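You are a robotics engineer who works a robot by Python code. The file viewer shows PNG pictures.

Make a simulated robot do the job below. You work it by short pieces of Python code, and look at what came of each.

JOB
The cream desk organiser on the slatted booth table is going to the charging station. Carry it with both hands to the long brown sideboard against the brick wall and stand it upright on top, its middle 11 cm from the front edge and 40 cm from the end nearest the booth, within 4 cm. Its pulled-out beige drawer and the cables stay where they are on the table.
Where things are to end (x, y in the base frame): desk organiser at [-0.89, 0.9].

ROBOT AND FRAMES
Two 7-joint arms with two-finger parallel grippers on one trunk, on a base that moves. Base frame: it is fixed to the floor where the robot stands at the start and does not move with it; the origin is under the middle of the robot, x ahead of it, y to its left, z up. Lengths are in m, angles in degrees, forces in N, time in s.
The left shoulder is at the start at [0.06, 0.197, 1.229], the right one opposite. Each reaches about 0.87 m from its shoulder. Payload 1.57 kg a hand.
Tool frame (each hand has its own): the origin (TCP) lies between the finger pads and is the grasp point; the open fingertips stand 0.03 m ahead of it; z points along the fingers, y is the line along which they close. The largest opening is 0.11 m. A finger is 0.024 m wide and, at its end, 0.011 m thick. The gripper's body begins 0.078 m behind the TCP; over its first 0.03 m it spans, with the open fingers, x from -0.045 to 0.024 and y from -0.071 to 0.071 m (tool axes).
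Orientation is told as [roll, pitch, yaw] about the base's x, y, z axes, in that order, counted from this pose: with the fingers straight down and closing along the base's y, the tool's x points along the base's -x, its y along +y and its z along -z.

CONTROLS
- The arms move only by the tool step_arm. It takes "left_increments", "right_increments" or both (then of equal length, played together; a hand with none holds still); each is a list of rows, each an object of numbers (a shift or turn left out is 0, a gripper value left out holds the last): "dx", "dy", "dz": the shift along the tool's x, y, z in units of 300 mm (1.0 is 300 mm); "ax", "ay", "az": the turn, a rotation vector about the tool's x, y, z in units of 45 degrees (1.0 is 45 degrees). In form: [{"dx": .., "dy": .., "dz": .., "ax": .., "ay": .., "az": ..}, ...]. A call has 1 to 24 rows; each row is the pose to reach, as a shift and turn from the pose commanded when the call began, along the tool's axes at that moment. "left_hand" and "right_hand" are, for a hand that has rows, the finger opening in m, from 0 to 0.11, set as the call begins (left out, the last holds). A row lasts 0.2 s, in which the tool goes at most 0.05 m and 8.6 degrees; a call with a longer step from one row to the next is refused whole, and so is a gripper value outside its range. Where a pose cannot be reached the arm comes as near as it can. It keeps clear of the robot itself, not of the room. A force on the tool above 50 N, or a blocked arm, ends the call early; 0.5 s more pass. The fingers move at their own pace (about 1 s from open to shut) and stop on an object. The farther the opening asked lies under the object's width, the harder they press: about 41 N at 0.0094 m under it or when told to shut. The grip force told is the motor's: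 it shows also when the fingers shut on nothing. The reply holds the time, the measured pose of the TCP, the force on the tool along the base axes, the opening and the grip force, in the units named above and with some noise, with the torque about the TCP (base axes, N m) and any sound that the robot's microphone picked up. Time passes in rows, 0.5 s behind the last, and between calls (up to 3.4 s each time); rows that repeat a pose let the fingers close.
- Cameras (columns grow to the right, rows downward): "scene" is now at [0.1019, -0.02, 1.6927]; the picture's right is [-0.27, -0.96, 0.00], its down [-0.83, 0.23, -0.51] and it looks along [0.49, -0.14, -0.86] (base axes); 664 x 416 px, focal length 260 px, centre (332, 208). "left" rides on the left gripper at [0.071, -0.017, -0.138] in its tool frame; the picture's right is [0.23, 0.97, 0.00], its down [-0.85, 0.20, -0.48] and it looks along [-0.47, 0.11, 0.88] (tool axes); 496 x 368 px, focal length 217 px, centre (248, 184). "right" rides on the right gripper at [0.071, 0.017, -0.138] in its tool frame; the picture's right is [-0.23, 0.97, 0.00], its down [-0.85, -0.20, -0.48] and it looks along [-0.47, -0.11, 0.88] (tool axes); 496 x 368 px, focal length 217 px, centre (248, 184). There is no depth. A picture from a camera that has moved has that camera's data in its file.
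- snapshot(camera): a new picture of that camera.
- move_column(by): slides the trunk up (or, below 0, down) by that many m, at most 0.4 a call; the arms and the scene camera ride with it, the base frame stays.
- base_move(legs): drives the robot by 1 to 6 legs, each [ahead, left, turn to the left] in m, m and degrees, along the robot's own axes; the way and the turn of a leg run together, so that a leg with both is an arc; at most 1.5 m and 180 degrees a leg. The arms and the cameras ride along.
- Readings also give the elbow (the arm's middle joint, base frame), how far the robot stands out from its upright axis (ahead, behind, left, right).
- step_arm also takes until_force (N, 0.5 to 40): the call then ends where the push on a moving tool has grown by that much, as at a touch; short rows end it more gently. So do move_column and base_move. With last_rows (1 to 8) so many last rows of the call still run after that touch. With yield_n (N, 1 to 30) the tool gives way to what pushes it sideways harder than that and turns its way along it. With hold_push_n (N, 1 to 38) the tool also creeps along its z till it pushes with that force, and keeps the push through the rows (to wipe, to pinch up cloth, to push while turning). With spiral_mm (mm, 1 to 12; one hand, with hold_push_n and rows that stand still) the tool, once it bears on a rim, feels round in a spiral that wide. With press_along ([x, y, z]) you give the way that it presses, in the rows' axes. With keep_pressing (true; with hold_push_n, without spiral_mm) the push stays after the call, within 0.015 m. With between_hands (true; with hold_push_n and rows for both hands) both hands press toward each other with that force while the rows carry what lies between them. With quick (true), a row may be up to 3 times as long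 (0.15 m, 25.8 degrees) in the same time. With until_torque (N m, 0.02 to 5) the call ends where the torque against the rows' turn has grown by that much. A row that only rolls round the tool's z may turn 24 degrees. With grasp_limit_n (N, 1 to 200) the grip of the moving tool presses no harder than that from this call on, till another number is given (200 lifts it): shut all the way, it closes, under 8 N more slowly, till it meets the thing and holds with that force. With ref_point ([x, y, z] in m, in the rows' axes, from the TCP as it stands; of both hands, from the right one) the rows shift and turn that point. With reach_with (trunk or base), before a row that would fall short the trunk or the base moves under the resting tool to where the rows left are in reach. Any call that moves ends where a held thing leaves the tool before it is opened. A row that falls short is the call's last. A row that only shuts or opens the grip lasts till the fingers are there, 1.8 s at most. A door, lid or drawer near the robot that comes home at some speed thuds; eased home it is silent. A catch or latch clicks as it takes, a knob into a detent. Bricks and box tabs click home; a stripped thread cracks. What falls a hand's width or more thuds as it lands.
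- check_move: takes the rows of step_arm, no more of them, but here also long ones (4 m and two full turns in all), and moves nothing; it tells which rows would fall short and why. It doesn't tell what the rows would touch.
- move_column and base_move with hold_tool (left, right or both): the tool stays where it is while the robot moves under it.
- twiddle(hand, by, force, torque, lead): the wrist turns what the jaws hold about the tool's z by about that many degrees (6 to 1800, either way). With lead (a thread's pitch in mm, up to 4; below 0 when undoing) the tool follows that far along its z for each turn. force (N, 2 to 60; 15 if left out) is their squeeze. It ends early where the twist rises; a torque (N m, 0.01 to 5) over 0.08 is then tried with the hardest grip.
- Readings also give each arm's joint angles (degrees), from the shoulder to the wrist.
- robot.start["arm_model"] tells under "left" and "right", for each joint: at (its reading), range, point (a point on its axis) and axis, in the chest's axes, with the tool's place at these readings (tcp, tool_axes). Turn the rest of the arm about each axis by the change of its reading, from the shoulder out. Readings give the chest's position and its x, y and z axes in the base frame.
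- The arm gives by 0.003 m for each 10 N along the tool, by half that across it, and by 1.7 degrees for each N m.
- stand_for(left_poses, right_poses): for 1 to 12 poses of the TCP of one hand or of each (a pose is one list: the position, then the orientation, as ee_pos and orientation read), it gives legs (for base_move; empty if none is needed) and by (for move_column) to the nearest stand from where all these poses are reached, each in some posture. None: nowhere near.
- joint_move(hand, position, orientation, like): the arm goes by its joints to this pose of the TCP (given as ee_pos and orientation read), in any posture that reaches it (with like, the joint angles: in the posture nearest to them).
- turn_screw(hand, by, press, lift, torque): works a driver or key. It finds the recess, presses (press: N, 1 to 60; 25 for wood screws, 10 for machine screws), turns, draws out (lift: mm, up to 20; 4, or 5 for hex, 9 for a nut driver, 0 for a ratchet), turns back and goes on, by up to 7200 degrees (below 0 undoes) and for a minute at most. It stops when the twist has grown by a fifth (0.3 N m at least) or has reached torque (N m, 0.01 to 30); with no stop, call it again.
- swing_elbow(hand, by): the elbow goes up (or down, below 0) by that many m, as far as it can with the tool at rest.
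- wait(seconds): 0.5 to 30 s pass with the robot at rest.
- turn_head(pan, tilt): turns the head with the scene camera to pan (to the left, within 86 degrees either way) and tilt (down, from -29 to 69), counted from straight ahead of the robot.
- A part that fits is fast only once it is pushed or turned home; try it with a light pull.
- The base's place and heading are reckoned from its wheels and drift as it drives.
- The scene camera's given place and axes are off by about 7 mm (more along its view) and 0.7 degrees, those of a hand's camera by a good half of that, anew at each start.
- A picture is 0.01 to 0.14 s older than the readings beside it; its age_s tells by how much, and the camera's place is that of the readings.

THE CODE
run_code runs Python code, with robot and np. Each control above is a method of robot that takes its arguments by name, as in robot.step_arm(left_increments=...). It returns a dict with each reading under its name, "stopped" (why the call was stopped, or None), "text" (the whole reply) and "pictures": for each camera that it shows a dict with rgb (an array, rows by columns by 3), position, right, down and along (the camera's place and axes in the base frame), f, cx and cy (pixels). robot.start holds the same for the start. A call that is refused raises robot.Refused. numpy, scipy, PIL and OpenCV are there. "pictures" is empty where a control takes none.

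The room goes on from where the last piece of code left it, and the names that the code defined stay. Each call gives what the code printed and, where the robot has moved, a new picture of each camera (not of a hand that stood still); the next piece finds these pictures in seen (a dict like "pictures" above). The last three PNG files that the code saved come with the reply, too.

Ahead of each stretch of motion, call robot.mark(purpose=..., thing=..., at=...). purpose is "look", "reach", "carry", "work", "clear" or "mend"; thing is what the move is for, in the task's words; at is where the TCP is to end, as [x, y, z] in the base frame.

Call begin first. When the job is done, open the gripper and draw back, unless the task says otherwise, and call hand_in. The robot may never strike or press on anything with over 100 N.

Request:
begin()

```text
The code runs in /workdir/runs/start0.
t: 0.0
left_ee_pos: [0.3683, 0.1039, 1.0722]
left_orientation: [0.1, 0.2, 0.1]
left_wrist_force: [0.1, 0.0, -0.2]
left_torque: [-0.03, -0.01, 0.01]
left_grip_width: 0.1099
left_grip_force: 0.0
left_joint angles: [-11.4, 10.3, 6.0, 129.1, -1.7, 40.7, 18.6]
left_elbow: [0.1454, 0.1746, 1.5241]
right_ee_pos: [0.3918, -0.2223, 1.0439]
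right_orientation: [0.0, 0.1, 0.1]
right_wrist_force: [-0.5, 0.4, 0.9]
right_torque: [-0.03, -0.02, 0.01]
right_grip_width: 0.1097
right_grip_force: 0.1
right_joint angles: [-1.7, 15.9, -6.5, 127.8, 3.0, 36.4, -7.0]
right_elbow: [0.1773, -0.199, 1.5189]
trunk travel left (down, up): [-0.724, 0.266]
robot x, y, heading: [0.0017, 0.0025, -0.2]
stands out: [0.44, 0.29, 0.276, 0.293]
chest position: [0.0021, 0.0006, 1.227]
chest axes: [[1.0, 0.0, -0.0017], [0.0, 1.0, 0.0004], [0.0017, -0.0004, 1.0]]
head pan, tilt: [-15.6, 59.3]
at 0 s; pictures: scene, right, left
```

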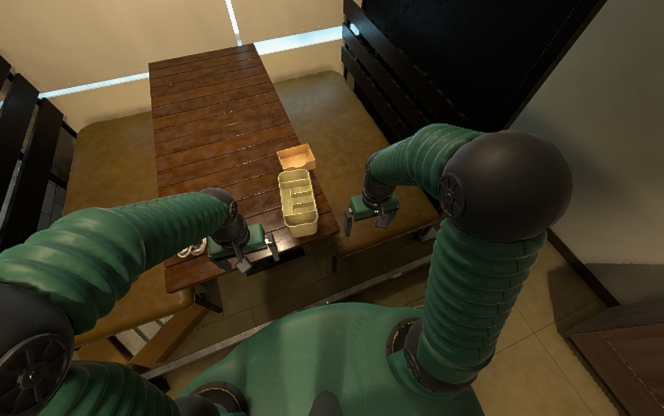

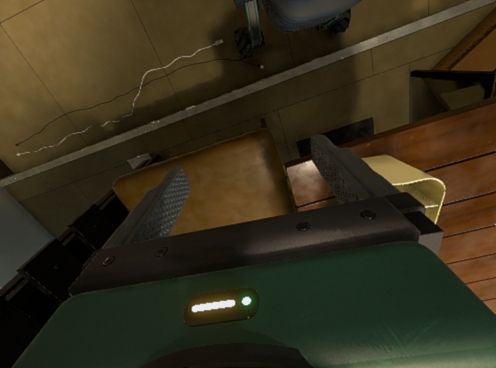

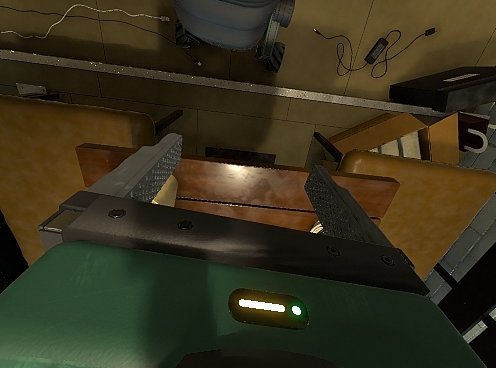

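```python
from PIL import Image
import cv2, json
print(robot.start.keys())
P=robot.start['pictures']
for k,v in P.items():
    print(k,{a:(b if a!='rgb' else b.shape) for a,b in v.items()})
def crop(p,box,s,name):
    im=Image.fromarray(p['rgb']).crop(box)
    im=im.resize((im.width*s,im.height*s),Image.LANCZOS); im.save(name)
crop(P['scene'],(250,130,350,260),8,'a.png')
crop(P['scene'],(0,0,664,416),2,'b.png')
print(robot.start['arm_model'])
```

```text
dict_keys(['stopped', 'text', 't', 'left_ee_pos', 'left_orientation', 'left_wrist_force', 'left_torque', 'left_grip_width', 'left_grip_force', 'left_joint angles', 'left_elbow', 'right_ee_pos', 'right_orientation', 'right_wrist_force', 'right_torque', 'right_grip_width', 'right_grip_force', 'right_joint angles', 'right_elbow', 'trunk travel left (down, up)', 'robot x, y, heading', 'stands out', 'chest position', 'chest axes', 'head pan, tilt', 'pictures', 'arm_model'])
scene {'position': array([ 0.1019, -0.02  ,  1.6927]), 'right': array([-2.695e-01, -9.630e-01,  1.000e-04]), 'down': array([-0.8286,  0.2318, -0.5097]), 'along': array([ 0.4908, -0.1374, -0.8604]), 'f': 259.5, 'cx': 332.0, 'cy': 208.0, 'age_s': 0.017, 'rgb': (416, 664, 3)}
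right {'position': array([ 0.3209, -0.2052,  1.1833]), 'right': array([0.2279, 0.9737, 0.0014]), 'down': array([ 0.8554, -0.2009,  0.4775]), 'along': array([ 0.4652, -0.1077, -0.8786]), 'f': 217.1, 'cx': 248.0, 'cy': 184.0, 'age_s': 0.026, 'rgb': (368, 496, 3)}
left {'position': array([0.2957, 0.0851, 1.2117]), 'right': array([-0.2264,  0.974 , -0.0015]), 'down': array([0.8559, 0.1996, 0.477 ]), 'along': array([ 0.4649,  0.1068, -0.8789]), 'f': 217.1, 'cx': 248.0, 'cy': 184.0, 'age_s': 0.046, 'rgb': (368, 496, 3)}
{'left': {'at': [-11.4, 10.28, 6.01, 129.06, -1.66, 40.69, 18.57], 'range': [[-129.0, 129.0], [-18.0, 155.0], [-147.0, 147.0], [2.0, 147.0], [-164.0, 164.0], [-115.0, 115.0], [-172.0, 172.0]], 'point': [[0.0581, 0.1976, -0.099], [0.0579, 0.1976, 0.001], [0.0741, 0.1944, 0.0927], [0.145, 0.1763, 0.3005], [0.2322, 0.1481, 0.2488], [0.3626, 0.1044, 0.0896], [0.3627, 0.1044, 0.0196]], 'axis': [[-0.0017, 0.0004, 1.0], [0.1976, 0.9803, 0.0], [-0.1732, 0.0349, -0.9843], [0.2976, 0.9545, -0.0185], [-0.6198, 0.2079, 0.7567], [0.3185, 0.9479, 0.0004], [-0.0023, 0.0003, 1.0]], 'slides': [False, False, False, False, False, False, False], 'tcp': [0.3631, 0.1043, -0.1534], 'tool_axes': [[-1.0, 0.0, -0.0023], [0.0, 1.0, -0.0003], [0.0023, -0.0003, -1.0]]}, 'right': {'at': [-1.66, 15.9, -6.48, 127.85, 3.0, 36.35, -6.99], 'range': [[-129.0, 129.0], [-18.0, 155.0], [-147.0, 147.0], [2.0, 147.0], [-164.0, 164.0], [-115.0, 115.0], [-172.0, 172.0]], 'point': [[0.0581, -0.1968, -0.0989], [0.0579, -0.1967, 0.0011], [0.0833, -0.196, 0.0908], [0.1765, -0.1972, 0.2904], [0.2634, -0.206, 0.2319], [0.3876, -0.2212, 0.0627], [0.3878, -0.2213, -0.0073]], 'axis': [[0.0017, -0.0004, -1.0], [-0.0289, 0.9996, -0.0004], [0.2722, 0.0083, 0.9622], [0.0799, 0.9963, -0.0312], [0.5902, -0.0724, -0.804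], [0.1218, 0.9926, 0.0], [0.0023, -0.0003, -1.0]], 'slides': [False, False, False, False, False, False, False], 'tcp': [0.3882, -0.2213, -0.1803], 'tool_axes': [[-1.0, 0.0002, -0.0023], [0.0002, 1.0, -0.0003], [0.0023, -0.0003, -1.0]]}}
at 0 s; pictures: a.png, b.png
```

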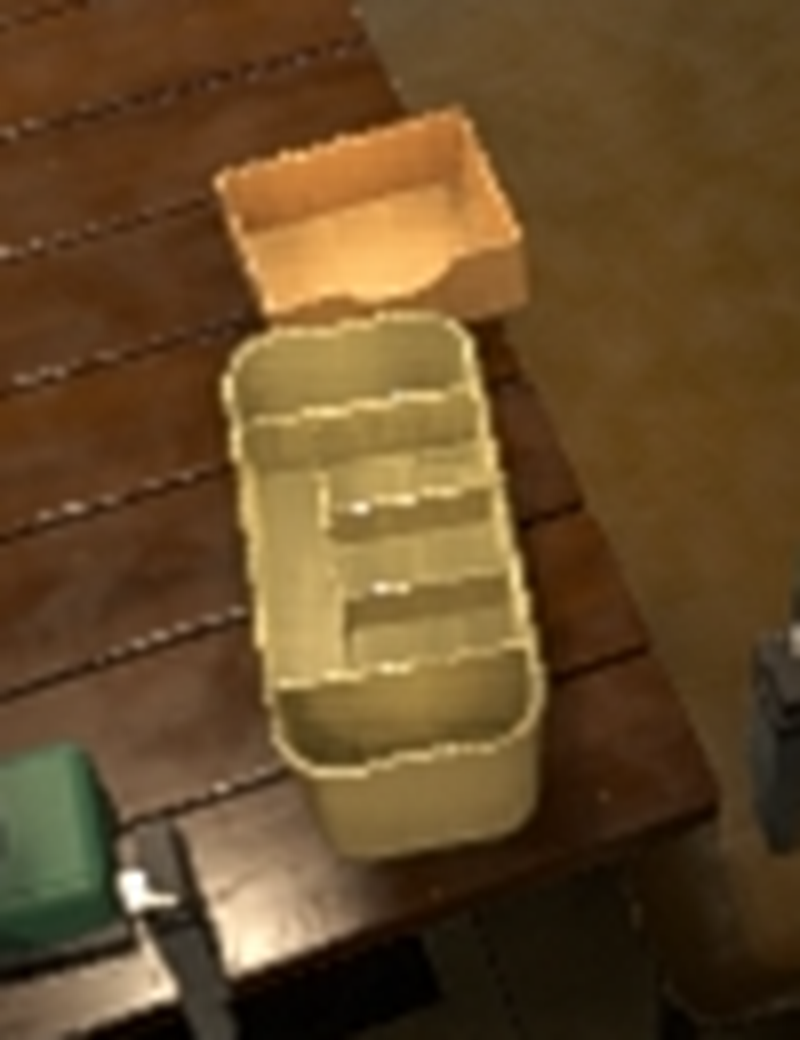

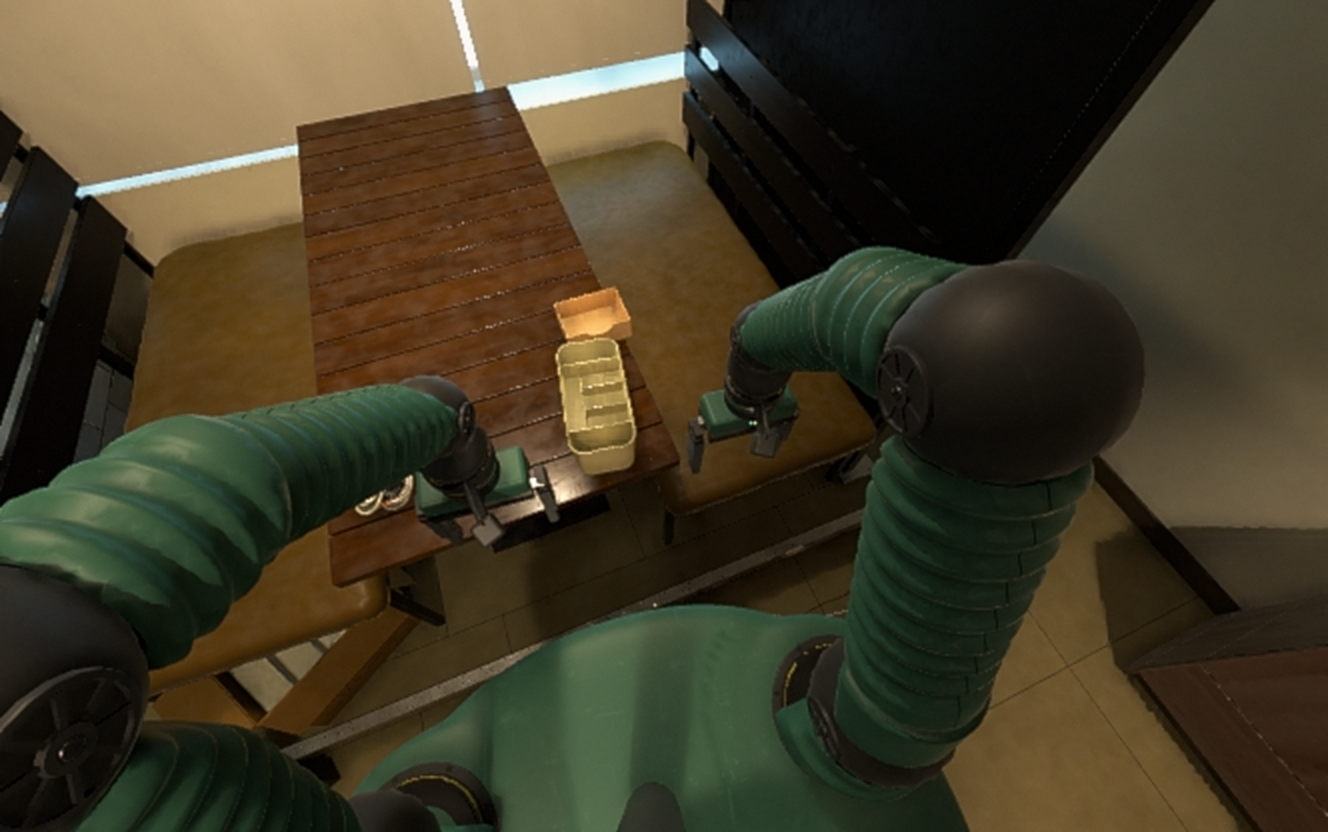

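```python
def ray(p,u,v):
    d=p['along']+p['right']*(u-p['cx'])/p['f']+p['down']*(v-p['cy'])/p['f']
    return np.array(p['position']),d/np.linalg.norm(d)
def onz(p,u,v,z):
    o,d=ray(p,u,v); return o+d*(z-o[2])/d[2]
def tri(obs):
    A=np.zeros((3,3));b=np.zeros(3);R=[]
    for p,u,v in obs:
        o,d=ray(p,u,v);M=np.eye(3)-np.outer(d,d);A+=M;b+=M@o;R.append((o,M))
    x=np.linalg.solve(A,b)
    return x,[round(float(np.linalg.norm(M@(x-o))),4) for o,M in R]
def proj(p,X):
    d=np.array(X)-p['position'];z=d@p['along']
    return np.array([p['cx']+p['f']*(d@p['right'])/z,p['cy']+p['f']*(d@p['down'])/z])
np.set_printoptions(precision=4,suppress=True)
S0,R0,L0=P['scene'],P['right'],P['left']
print(tri([(S0,339.5,230.5),(R0,286,166),(L0,76,147)]))
print(tri([(S0,167,291),(L0,400,181)]))
crop(R0,(260,110,480,260),5,'a.png')
crop(L0,(50,110,250,260),5,'b.png')
crop(L0,(280,110,496,290),5,'c.png')
```

```text
(array([ 0.4792, -0.1676,  0.8565]), [0.0137, 0.0098, 0.005])
(array([0.4423, 0.4591, 0.7944]), [0.0077, 0.0077])
at 0 s; pictures: a.png, b.png, c.png
```

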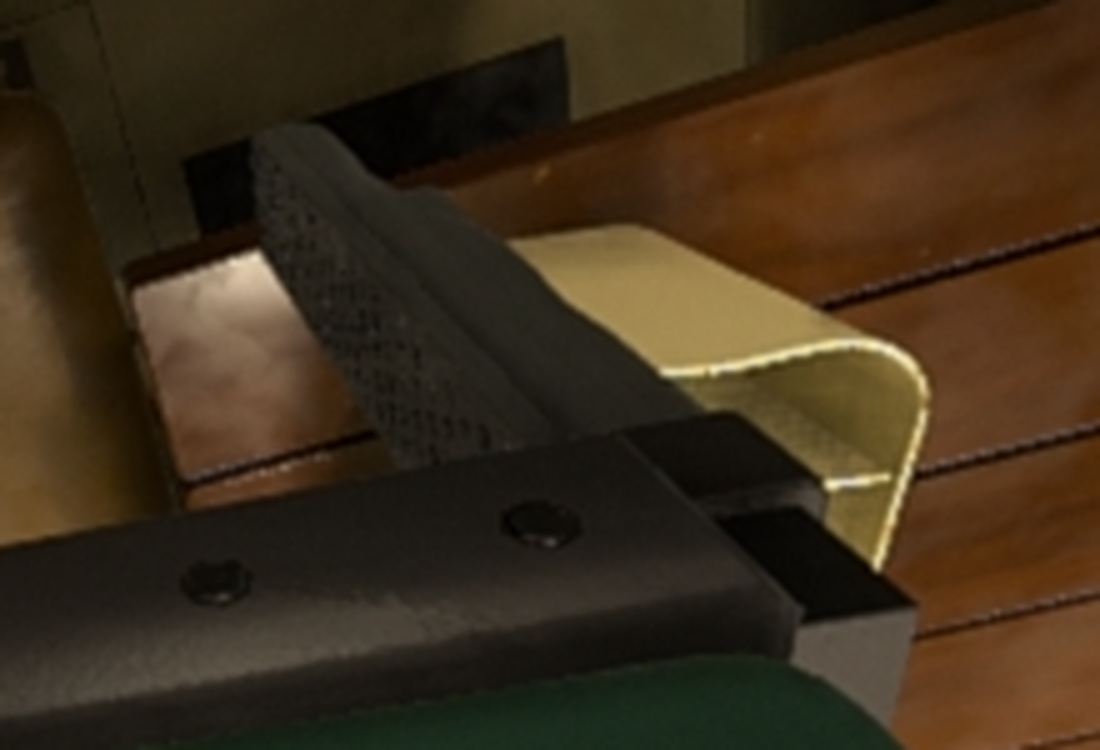

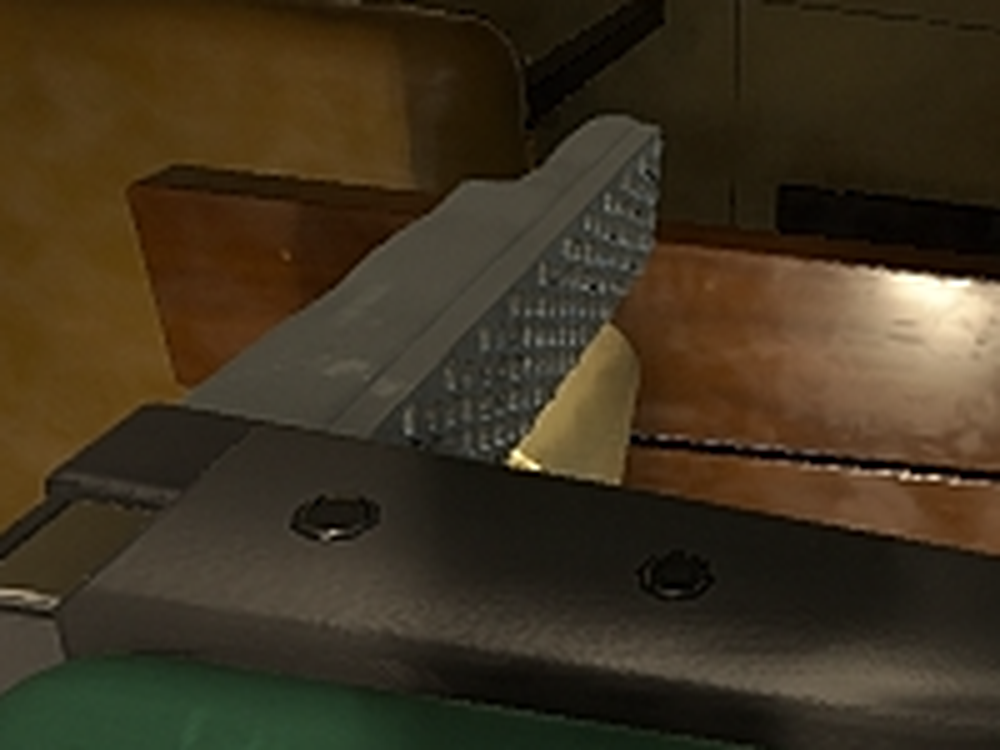

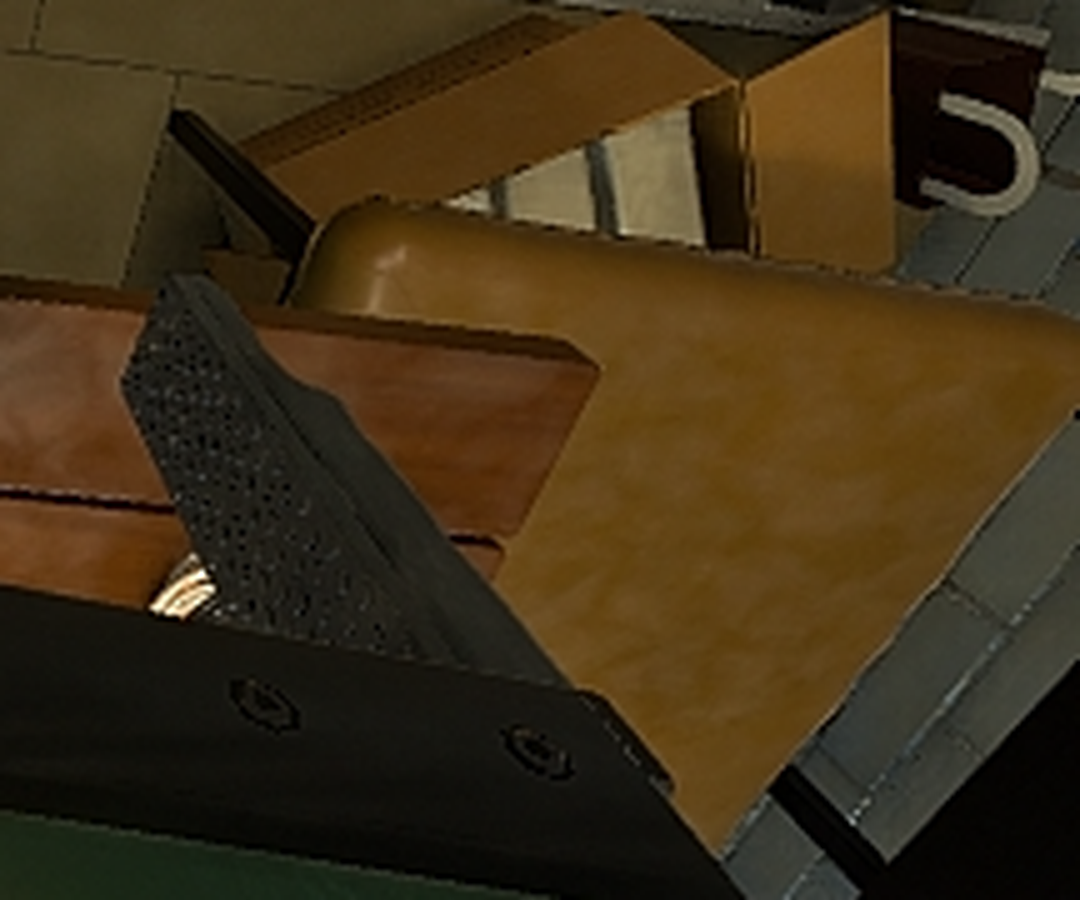

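```python
robot.mark(purpose="look",thing="long brown sideboard",at=[-0.89,0.9,0.9])
r=robot.turn_head(pan=86,tilt=35)
print(r['text'])
S1=robot.snapshot(camera='scene')['pictures']['scene']
print({a:b for a,b in S1.items() if a!='rgb'})
crop(S1,(0,0,664,416),2,'b.png')
```

```text
t: 2.2
left_ee_pos: [0.3684, 0.1039, 1.0719]
left_orientation: [0.1, 0.2, 0.1]
left_wrist_force: [-0.2, -1.2, 0.8]
left_torque: [0.0, 0.01, 0.03]
left_grip_width: 0.1099
left_grip_force: 0.1
left_joint angles: [-11.4, 10.4, 6.0, 129.0, -1.7, 40.7, 18.6]
left_elbow: [0.1454, 0.1746, 1.5241]
right_ee_pos: [0.3918, -0.2221, 1.044]
right_orientation: [0.0, 0.1, 0.1]
right_wrist_force: [0.0, 0.3, 0.1]
right_torque: [0.02, -0.02, 0.0]
right_grip_width: 0.1097
right_grip_force: 0.2
right_joint angles: [-1.6, 15.9, -6.5, 127.8, 3.0, 36.4, -7.0]
right_elbow: [0.1773, -0.199, 1.5189]
trunk travel left (down, up): [-0.724, 0.266]
robot x, y, heading: [0.0017, 0.0025, -0.2]
stands out: [0.44, 0.29, 0.276, 0.293]
chest position: [0.0021, 0.0006, 1.227]
chest axes: [[1.0, 0.0, -0.0017], [0.0, 1.0, 0.0003], [0.0017, -0.0003, 1.0]]
head pan, tilt: [86.0, 35.0]
{'position': array([0.0395, 0.094 , 1.7287]), 'right': array([ 0.9976, -0.0693, -0.0017]), 'down': array([-0.0411, -0.5717, -0.8194]), 'along': array([ 0.0558,  0.8175, -0.5732]), 'f': 259.5, 'cx': 332.0, 'cy': 208.0, 'age_s': 0.029}
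at 2 s; pictures: scene, b.png
```

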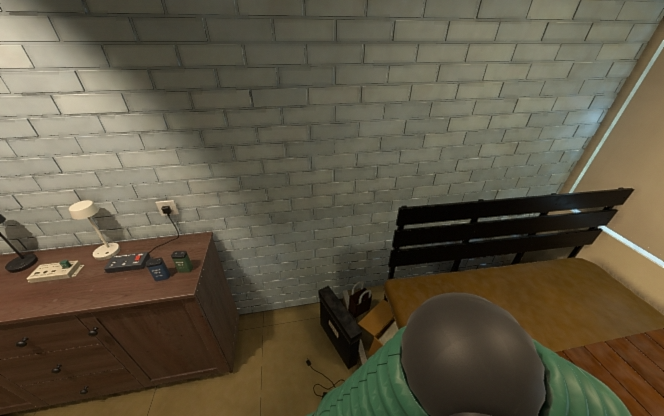

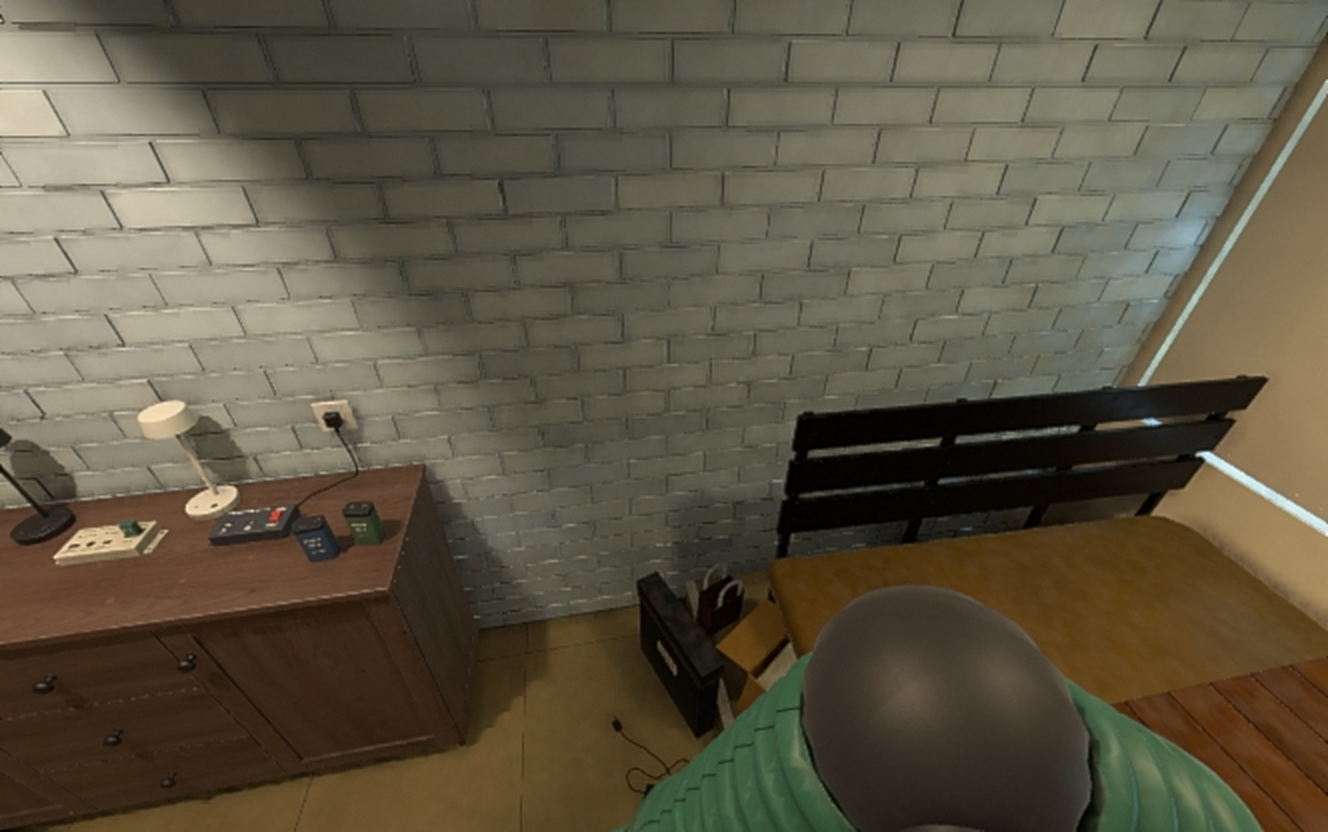

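```python
crop(S1,(0,190,260,416),5,'b.png')
print('floor corner',onz(S1,232,372,0), onz(S1,30,412,0), 'wall',onz(S1,240,314,0),onz(S1,318,303,0))
for z in (0.75,0.8,0.85,0.9):
    print(z,onz(S1,194.5,295,z),onz(S1,212,232,z),onz(S1,0,322,z),onz(S1,0,255,z))
```

```text
floor corner [-0.5227  0.8596 -0.    ] [-1.5784  0.7322  0.    ] wall [-0.56    1.2535  0.    ] [0.0136 1.3057 0.    ]
0.75 [-0.5227  0.8596  0.75  ] [-0.5785  1.2969  0.75  ] [-1.2625  0.7826  0.75  ] [-1.631   1.1859  0.75  ]
0.8 [-0.494   0.8205  0.8   ] [-0.5469  1.2354  0.8   ] [-1.196   0.7474  0.8   ] [-1.5456  1.1301  0.8   ]
0.85 [-0.4653  0.7813  0.85  ] [-0.5154  1.174   0.85  ] [-1.1295  0.7122  0.85  ] [-1.4603  1.0743  0.85  ]
0.9 [-0.4366  0.7422  0.9   ] [-0.4838  1.1125  0.9   ] [-1.063  0.677  0.9  ] [-1.375   1.0185  0.9   ]
at 2 s; pictures: b.png
```

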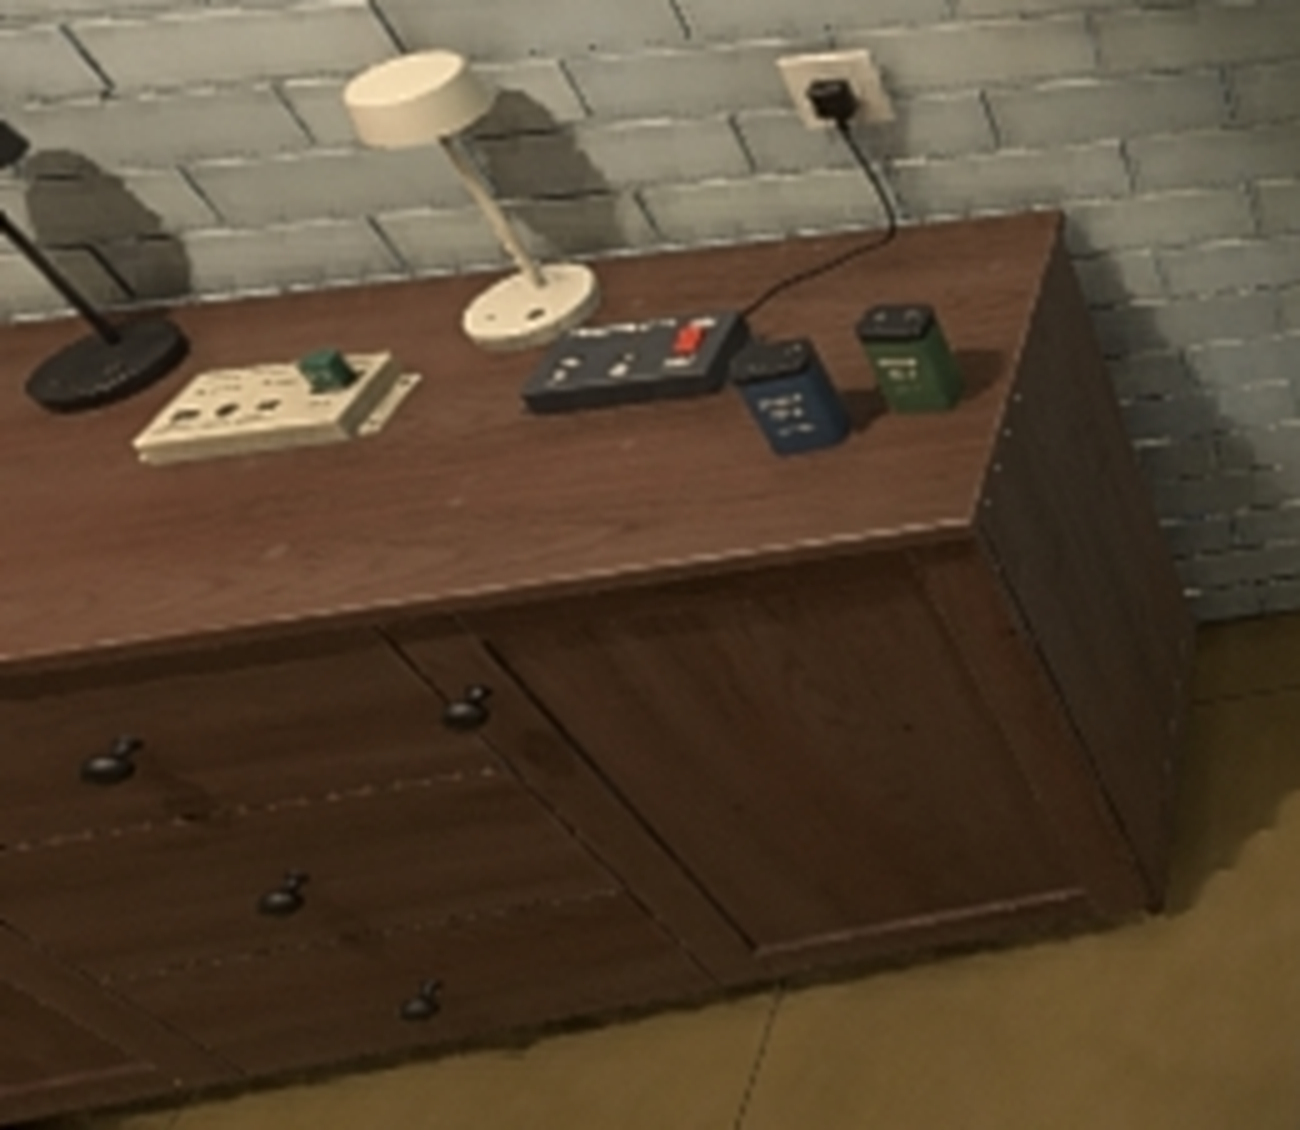

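```python
robot.mark(purpose="look",thing="floor on the way to the sideboard",at=[-0.8,0.35,0.0])
r=robot.turn_head(pan=86,tilt=66)
S2=robot.snapshot(camera='scene')['pictures']['scene']
print({a:b for a,b in S2.items() if a!='rgb'})
crop(S2,(0,0,664,416),2,'b.png')
print('strip',[onz(L0,u,v,0.1) for u,v in [(0,51),(250,84),(390,103)]])
print('strip',[onz(R0,u,v,0.1) for u,v in [(0,180),(250,83),(470,3)]])
print('strip',[onz(S0,u,v,0.1) for u,v in [(145,380),(428,262)]])
print(tri([(R0,440,181),(S0,286.2,225.6)]),tri([(R0,388,155),(S0,292.5,236.9)]),tri([(R0,439,205.4),(S0,284.8,215.8)]))
```

```text
{'position': array([0.0371, 0.062 , 1.6849]), 'right': array([ 0.9976, -0.0693, -0.0017]), 'down': array([-0.064 , -0.9117, -0.4058]), 'along': array([ 0.0266,  0.4049, -0.914 ]), 'f': 259.5, 'cx': 332.0, 'cy': 208.0, 'age_s': 0.021}
strip [array([ 0.4851, -0.9873,  0.1   ]), array([0.3651, 0.1092, 0.1   ]), array([0.2931, 0.7886, 0.1   ])]
strip [array([ 0.5513, -1.6873,  0.1   ]), array([ 0.3891, -0.2104,  0.1   ]), array([0.3082, 0.6914, 0.1   ])]
strip [array([0.2824, 0.9239, 0.1   ]), array([ 0.4623, -0.7541,  0.1   ])]
(array([0.5184, 0.0219, 0.9179]), [0.0008, 0.0008]) (array([0.5232, 0.014 , 0.8069]), [0.0029, 0.0029]) (array([0.5516, 0.0191, 0.9279]), [0.0, 0.0])
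at 4 s; pictures: scene, b.png
```

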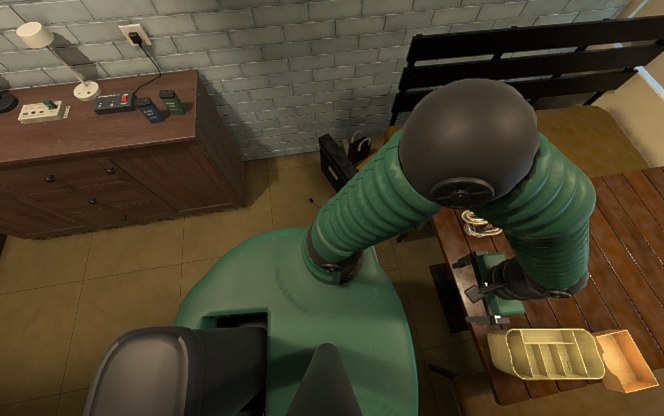

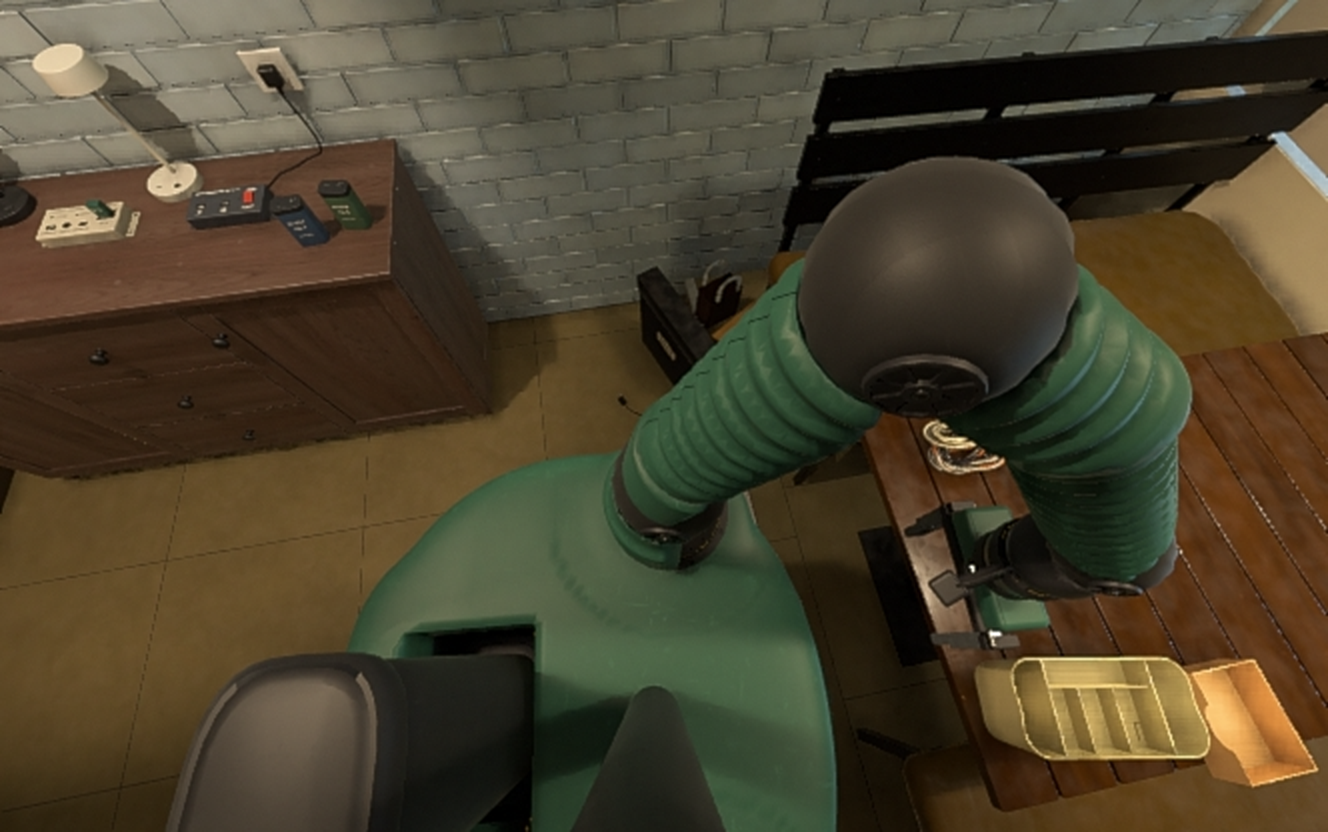

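```python
def avg(cam,n=6):
    ps=[robot.snapshot(camera=cam)['pictures'][cam] for _ in range(n)]
    q=dict(ps[-1]); q['rgb']=np.mean([p['rgb'].astype(float) for p in ps],0).round().astype(np.uint8); return q
def rect(p,z,x0,x1,y0,y1,res,grid=0.05,name=None):
    # picture: up = +x, left = +y
    xs=np.arange(x1,x0,-res); ys=np.arange(y1,y0,-res)
    X,Y=np.meshgrid(xs,ys,indexing='ij')
    D=np.stack([X,Y,np.full_like(X,z)],-1)-p['position']
    Z=D@p['along']; U=p['cx']+p['f']*(D@p['right'])/Z-0.5; V=p['cy']+p['f']*(D@p['down'])/Z-0.5
    U[Z<0.01]=-10
    im=cv2.remap(p['rgb'],U.astype(np.float32),V.astype(np.float32),cv2.INTER_CUBIC)
    ov=im.copy()
    for g in np.arange(np.ceil(x0/grid)*grid,x1,grid):
        r_=int(round((x1-g)/res)); cv2.line(ov,(0,r_),(im.shape[1],r_),(0,255,255),1); cv2.putText(im,'%.2f'%g,(2,r_-2),0,0.4,(255,255,255)); cv2.putText(ov,'%.2f'%g,(2,r_-2),0,0.4,(255,255,255))
    for g in np.arange(np.ceil(y0/grid)*grid,y1,grid):
        c=int(round((y1-g)/res)); cv2.line(ov,(c,0),(c,im.shape[0]),(0,255,255),1); cv2.putText(im,'%.2f'%g,(c+2,12),0,0.4,(255,255,255)); cv2.putText(ov,'%.2f'%g,(c+2,12),0,0.4,(255,255,255))
    im=cv2.addWeighted(im,0.7,ov,0.3,0)
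    if name: Image.fromarray(im).save(name)
    return im
crop(S2,(475,310,664,410),7,'a.png')
Image.fromarray(np.hstack([rect(p,0.92,0.42,0.85,-0.17,0.1,0.0006) for p in (S0,S2,R0)])).save('b.png')
Image.fromarray(np.hstack([rect(p,0.0,-0.5,0.9,-1.0,1.0,0.003,0.2) for p in (L0,R0)])).save('c.png')
```

```text
at 4 s; pictures: a.png, b.png, c.png
```

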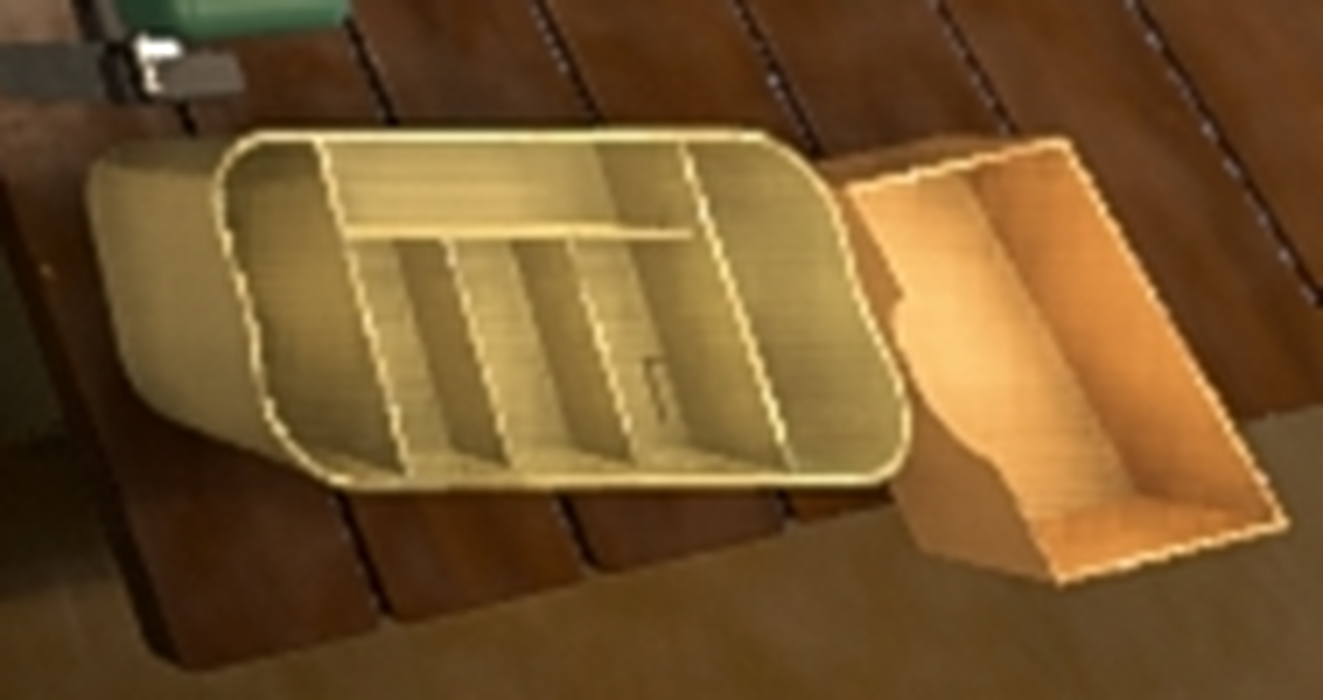

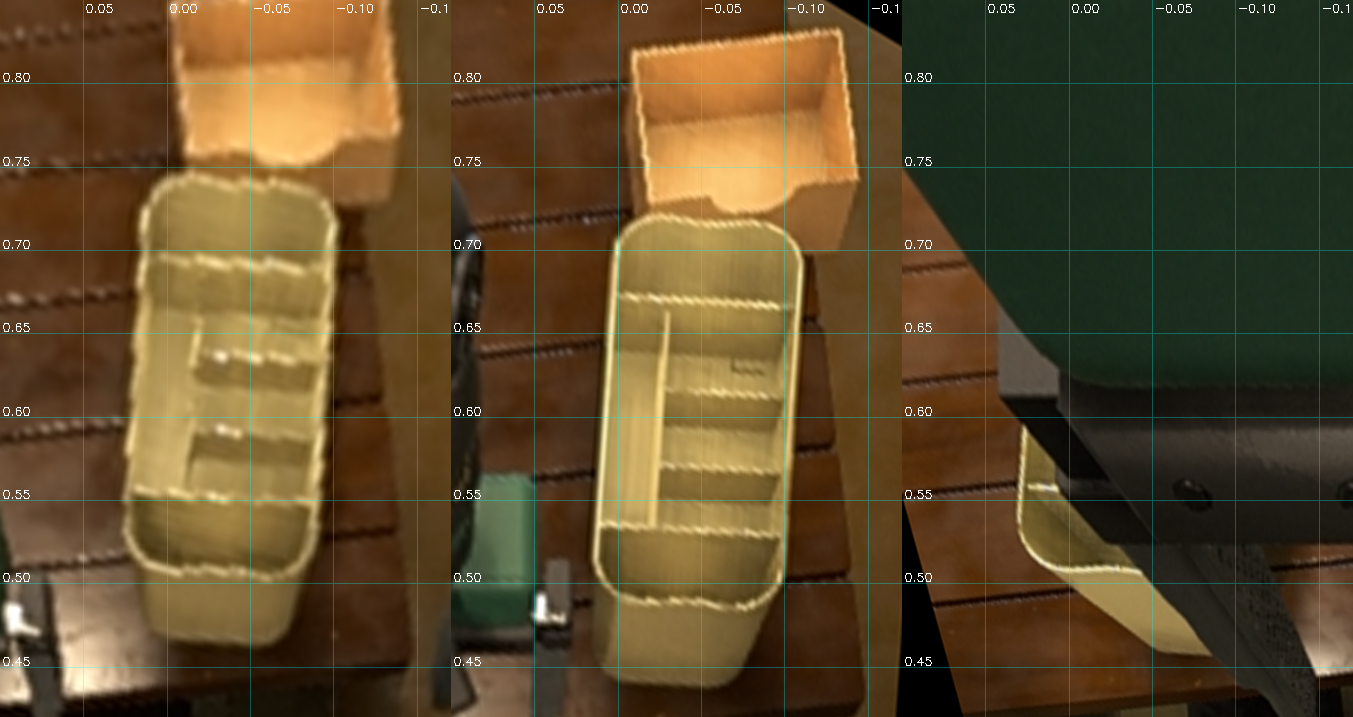

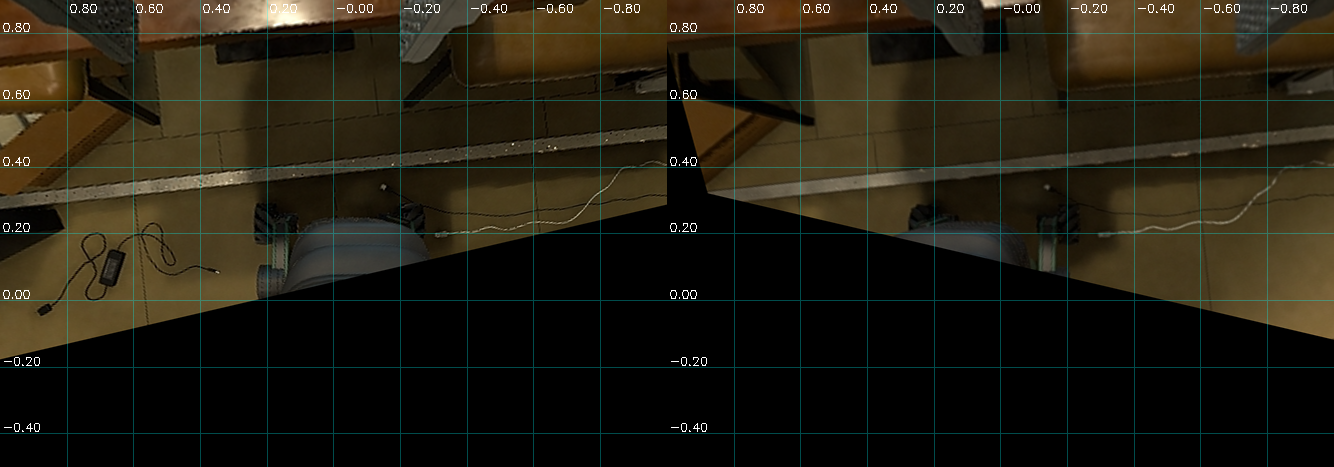

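```python
from scipy.spatial.transform import Rotation as Rot
from scipy.optimize import least_squares
def corr(p,e):
    M=np.stack([p['right'],p['down'],p['along']],1)
    M2=M@Rot.from_rotvec(e[:3]).as_matrix()
    q=dict(p); q['right'],q['down'],q['along']=M2.T; q['position']=p['position']+M@e[3:6]; return q
views={'S0':(S0,0),'S1':(S1,0),'S2':(S2,0),'L0':(L0,1),'R0':(R0,2)}
pts={'tabNR':[('S0',339.75,230),('S2',501.4,405.7),('R0',286.6,168),('L0',75.6,147.4)],
 'gapR':[('S0',331,211),('S2',530.4,398.3),('R0',297,207.4)],
 'tabNL':[('L0',400,183.6),('S0',167,291)],
 'speck1':[('S0',325.6,229.6),('L0',107.4,161)],
 'speck2':[('S2',481.4,348.6),('R0',368.4,144.6)],
 'divNL':[('R0',439,205.4),('S0',284.6,215.8),('S2',520.5,330)],
 'divNR':[('S0',316,211),('S2',533,377.7)],
 'divFL':[('S0',280.3,183),('S2',572.6,330.3)],
 'divFR':[('S0',309,178.7),('S2',588.3,377)],
 'drFL':[('S0',277.2,152.3),('S2',627,330.3)],
 'drFR':[('S0',307.2,143.6),('S2',658.7,384.7)],
 'sbF':[('S1',194.5,294.6),('S2',194.7,136.8)],
 'sbB':[('S1',212.2,232.2),('S2',197.2,69.8)],
 'knob':[('S1',93,332),('S2',110,171)],
 'plug':[('S1',308.2,362),('S2',311.2,200.7)]}
names=list(pts)
X0=[tri([(views[v][0],a,b) for v,a,b in pts[n]])[0] for n in names]
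for i,n in enumerate(names):
    if n in('sbF','sbB'):X0[i]=onz(S1,*pts[n][0][1:],0.8)
    if n=='knob':X0[i]=onz(S1,*pts[n][0][1:],0.7)
    if n=='plug':X0[i]=onz(S1,*pts[n][0][1:],0.0)
def res(x):
    E=x[:18].reshape(3,6);X=x[18:].reshape(-1,3);r=[]
    V={k:corr(p,E[i]) for k,(p,i) in views.items()}
    for n,Xi in zip(names,X):
        for v,a,b in pts[n]: r+=list((proj(V[v],Xi)-[a,b])/0.6)
    r+=list(E[0]/([0.009]*3+[0.005,0.005,0.008]))+list(E[1]/([0.005]*3+[0.003]*3))+list(E[2]/([0.005]*3+[0.003]*3))
    r+=list((X[1:5,2]-X[0,2])/0.002)+list((X[6:9,2]-X[5,2])/0.002)+[X[-1,2]/0.01,(X[11,2]-X[12,2])/0.002]
    return np.array(r)
s=least_squares(res,np.r_[np.zeros(18),np.ravel(X0)],loss='soft_l1')
E=s.x[:18].reshape(3,6);print(s.cost,np.degrees(E[:,:3]),E[:,3:])
for n,Xi in zip(names,s.x[18:].reshape(-1,3)):print(n,Xi)
print(np.round(s.fun,1))
zr=s.x[18:].reshape(-1,3)[5,2]
Image.fromarray(np.hstack([rect(corr(p,E[i]),zr,0.42,0.85,-0.17,0.1,0.0006) for p,i in ((S0,0),(S2,0),(R0,2))])).save('b.png')
Image.fromarray(np.hstack([rect(corr(p,E[0]),0.8,-1.5,-0.4,0.65,1.5,0.0013,0.1) for p in (S1,S2)])).save('c.png')
```

```text
6.008323985314171 [[ 0.104   0.7846 -0.0053]
 [-0.1095  0.2424  0.4058]
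 [ 0.0335  0.1415  0.028 ]] [[ 0.0028  0.001  -0.0054]
 [ 0.0025  0.0013  0.0012]
 [ 0.0013  0.0004 -0.0009]]
tabNR [ 0.4841 -0.1739  0.8481]
gapR [ 0.5689 -0.1653  0.8475]
tabNL [0.4253 0.4177 0.848 ]
speck1 [ 0.499  -0.1228  0.8479]
speck2 [ 0.4732 -0.0393  0.8478]
divNL [0.5367 0.0061 0.9464]
divNR [ 0.5283 -0.0988  0.9465]
divFL [ 0.6737 -0.0047  0.9464]
divFR [ 0.6653 -0.1078  0.9465]
drFL [ 0.8588 -0.0193  0.9068]
drFR [ 0.8797 -0.1485  0.9001]
sbF [-0.4659  0.808   0.8196]
sbB [-0.5102  1.2108  0.8196]
knob [-0.9172  0.7727  0.66  ]
plug [-0.0324  0.8818 -0.0004]
[ 0.6 -0.5 -0.1 -0.5 -0.4  0.2  0.3 -0.2  0.7 -0.2  0.4  0.3  0.6 -0.4
  0.   0.4  0.3  0.6 -0.2  0.  -0.1 -0.   0.5  0.   0.  -0.2 -0.   0.4
 -0.4  0.5 -0.3  0.3 -0.1 -0.4 -0.2  0.1 -0.2 -0.1 -0.1  0.1 -0.  -0.3
 -0.1  0.  -0.  -0.  -0.   0.   0.1  0.1  0.  -0.  -0.3  0.   0.3 -0.1
  0.  -0.  -0.   0.  -0.1 -0.   0.1 -0.   0.3  0.6 -0.3 -0.9  0.2  1.5
 -0.   0.6  0.2 -0.7 -0.4  0.8  1.4  0.8  0.4  0.4  0.1  0.5  0.1  0.4
  0.1 -0.3 -0.3 -0.  -0.1 -0.2  0.  -0.   0.  -0.  -0. ]
at 4 s; pictures: b.png, c.png
```

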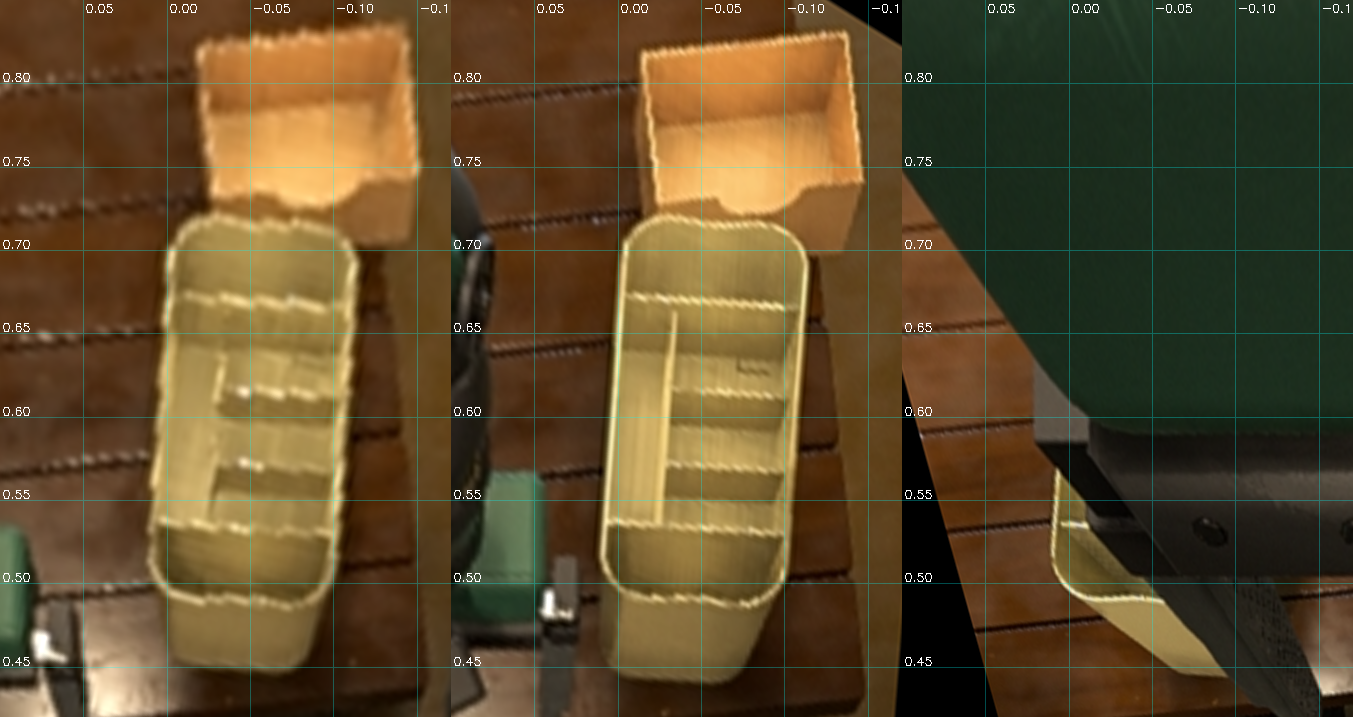

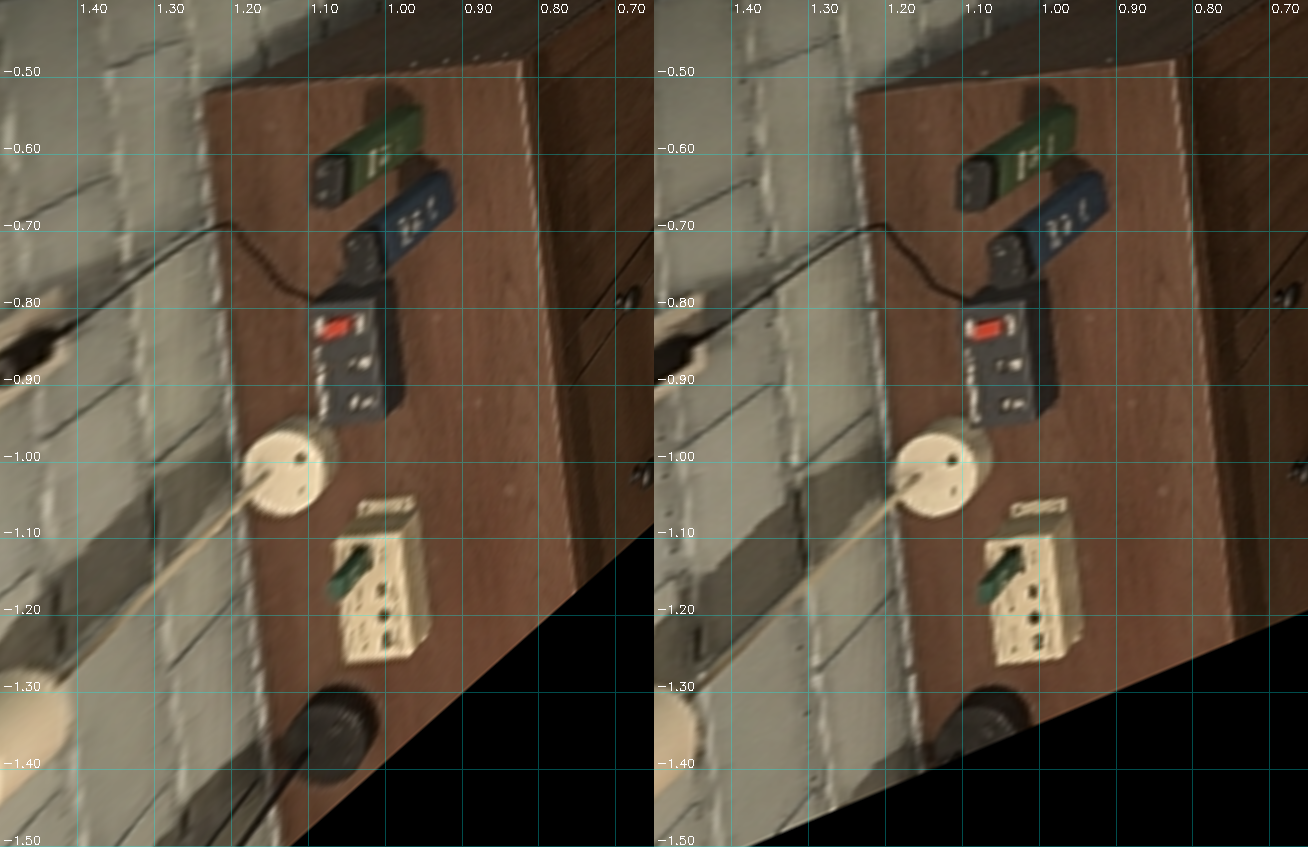

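```python
RD=np.diag([-1.,1,-1])
def Rm(o): return Rot.from_euler('xyz',o,degrees=True).as_matrix()@RD
def Rz(a): return Rot.from_euler('z',a,degrees=True).as_matrix()
def pose(r,h): return np.array(r[h+'_ee_pos']),Rm(r[h+'_orientation'])
def rows(p0,path):
    out=[]
    for p,R in path:
        d=p0[1].T@(p-p0[0])/0.3; a=Rot.from_matrix(p0[1].T@R).as_rotvec(degrees=True)/45
        out.append(dict(zip(['dx','dy','dz','ax','ay','az'],map(float,np.r_[d,a]))))
    return out
def show(r):
    print('stopped',r['stopped']);print(r['text'])
C=np.array([0.603,-0.051,0.0]);yaw=-4.2
def hands(C,yaw,zl,zr):
    return (C+Rz(yaw)@[-0.114,0.008,zl],Rm([0,0,yaw+90])),(C+Rz(yaw)@[0.045,-0.055,zr],Rm([0,0,yaw+180]))
pl,pr=pose(r,'left'),pose(r,'right')
gl,gr=hands(C,yaw,1.015,1.02)
mid=((0.5*(pl[0]+gl[0]),Rm([0,0,43])),(0.5*(pr[0]+gr[0]),Rm([0,0,88])))
seq=[mid,(gl,gr),hands(C,yaw,0.935,0.947),hands(C,yaw,1.015,1.027)]
for f in (1/3,2/3,1): seq.append(hands(C*(1-f)+f*np.array([0.52,-0.02,0]),yaw*(1-f)-90*f,1.015,1.027))
seq.append(hands(np.array([0.52,-0.02,0]),-90,0.885,0.897))
c=robot.check_move(left_increments=rows(pl,[s_[0] for s_ in seq]),right_increments=rows(pr,[s_[1] for s_ in seq]))
print(c)
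```

```text
{'stopped': None, 'text': 'every row is in reach', 'every row is in reach': '', 'pictures': {}}
at 4 s; pictures: scene
```

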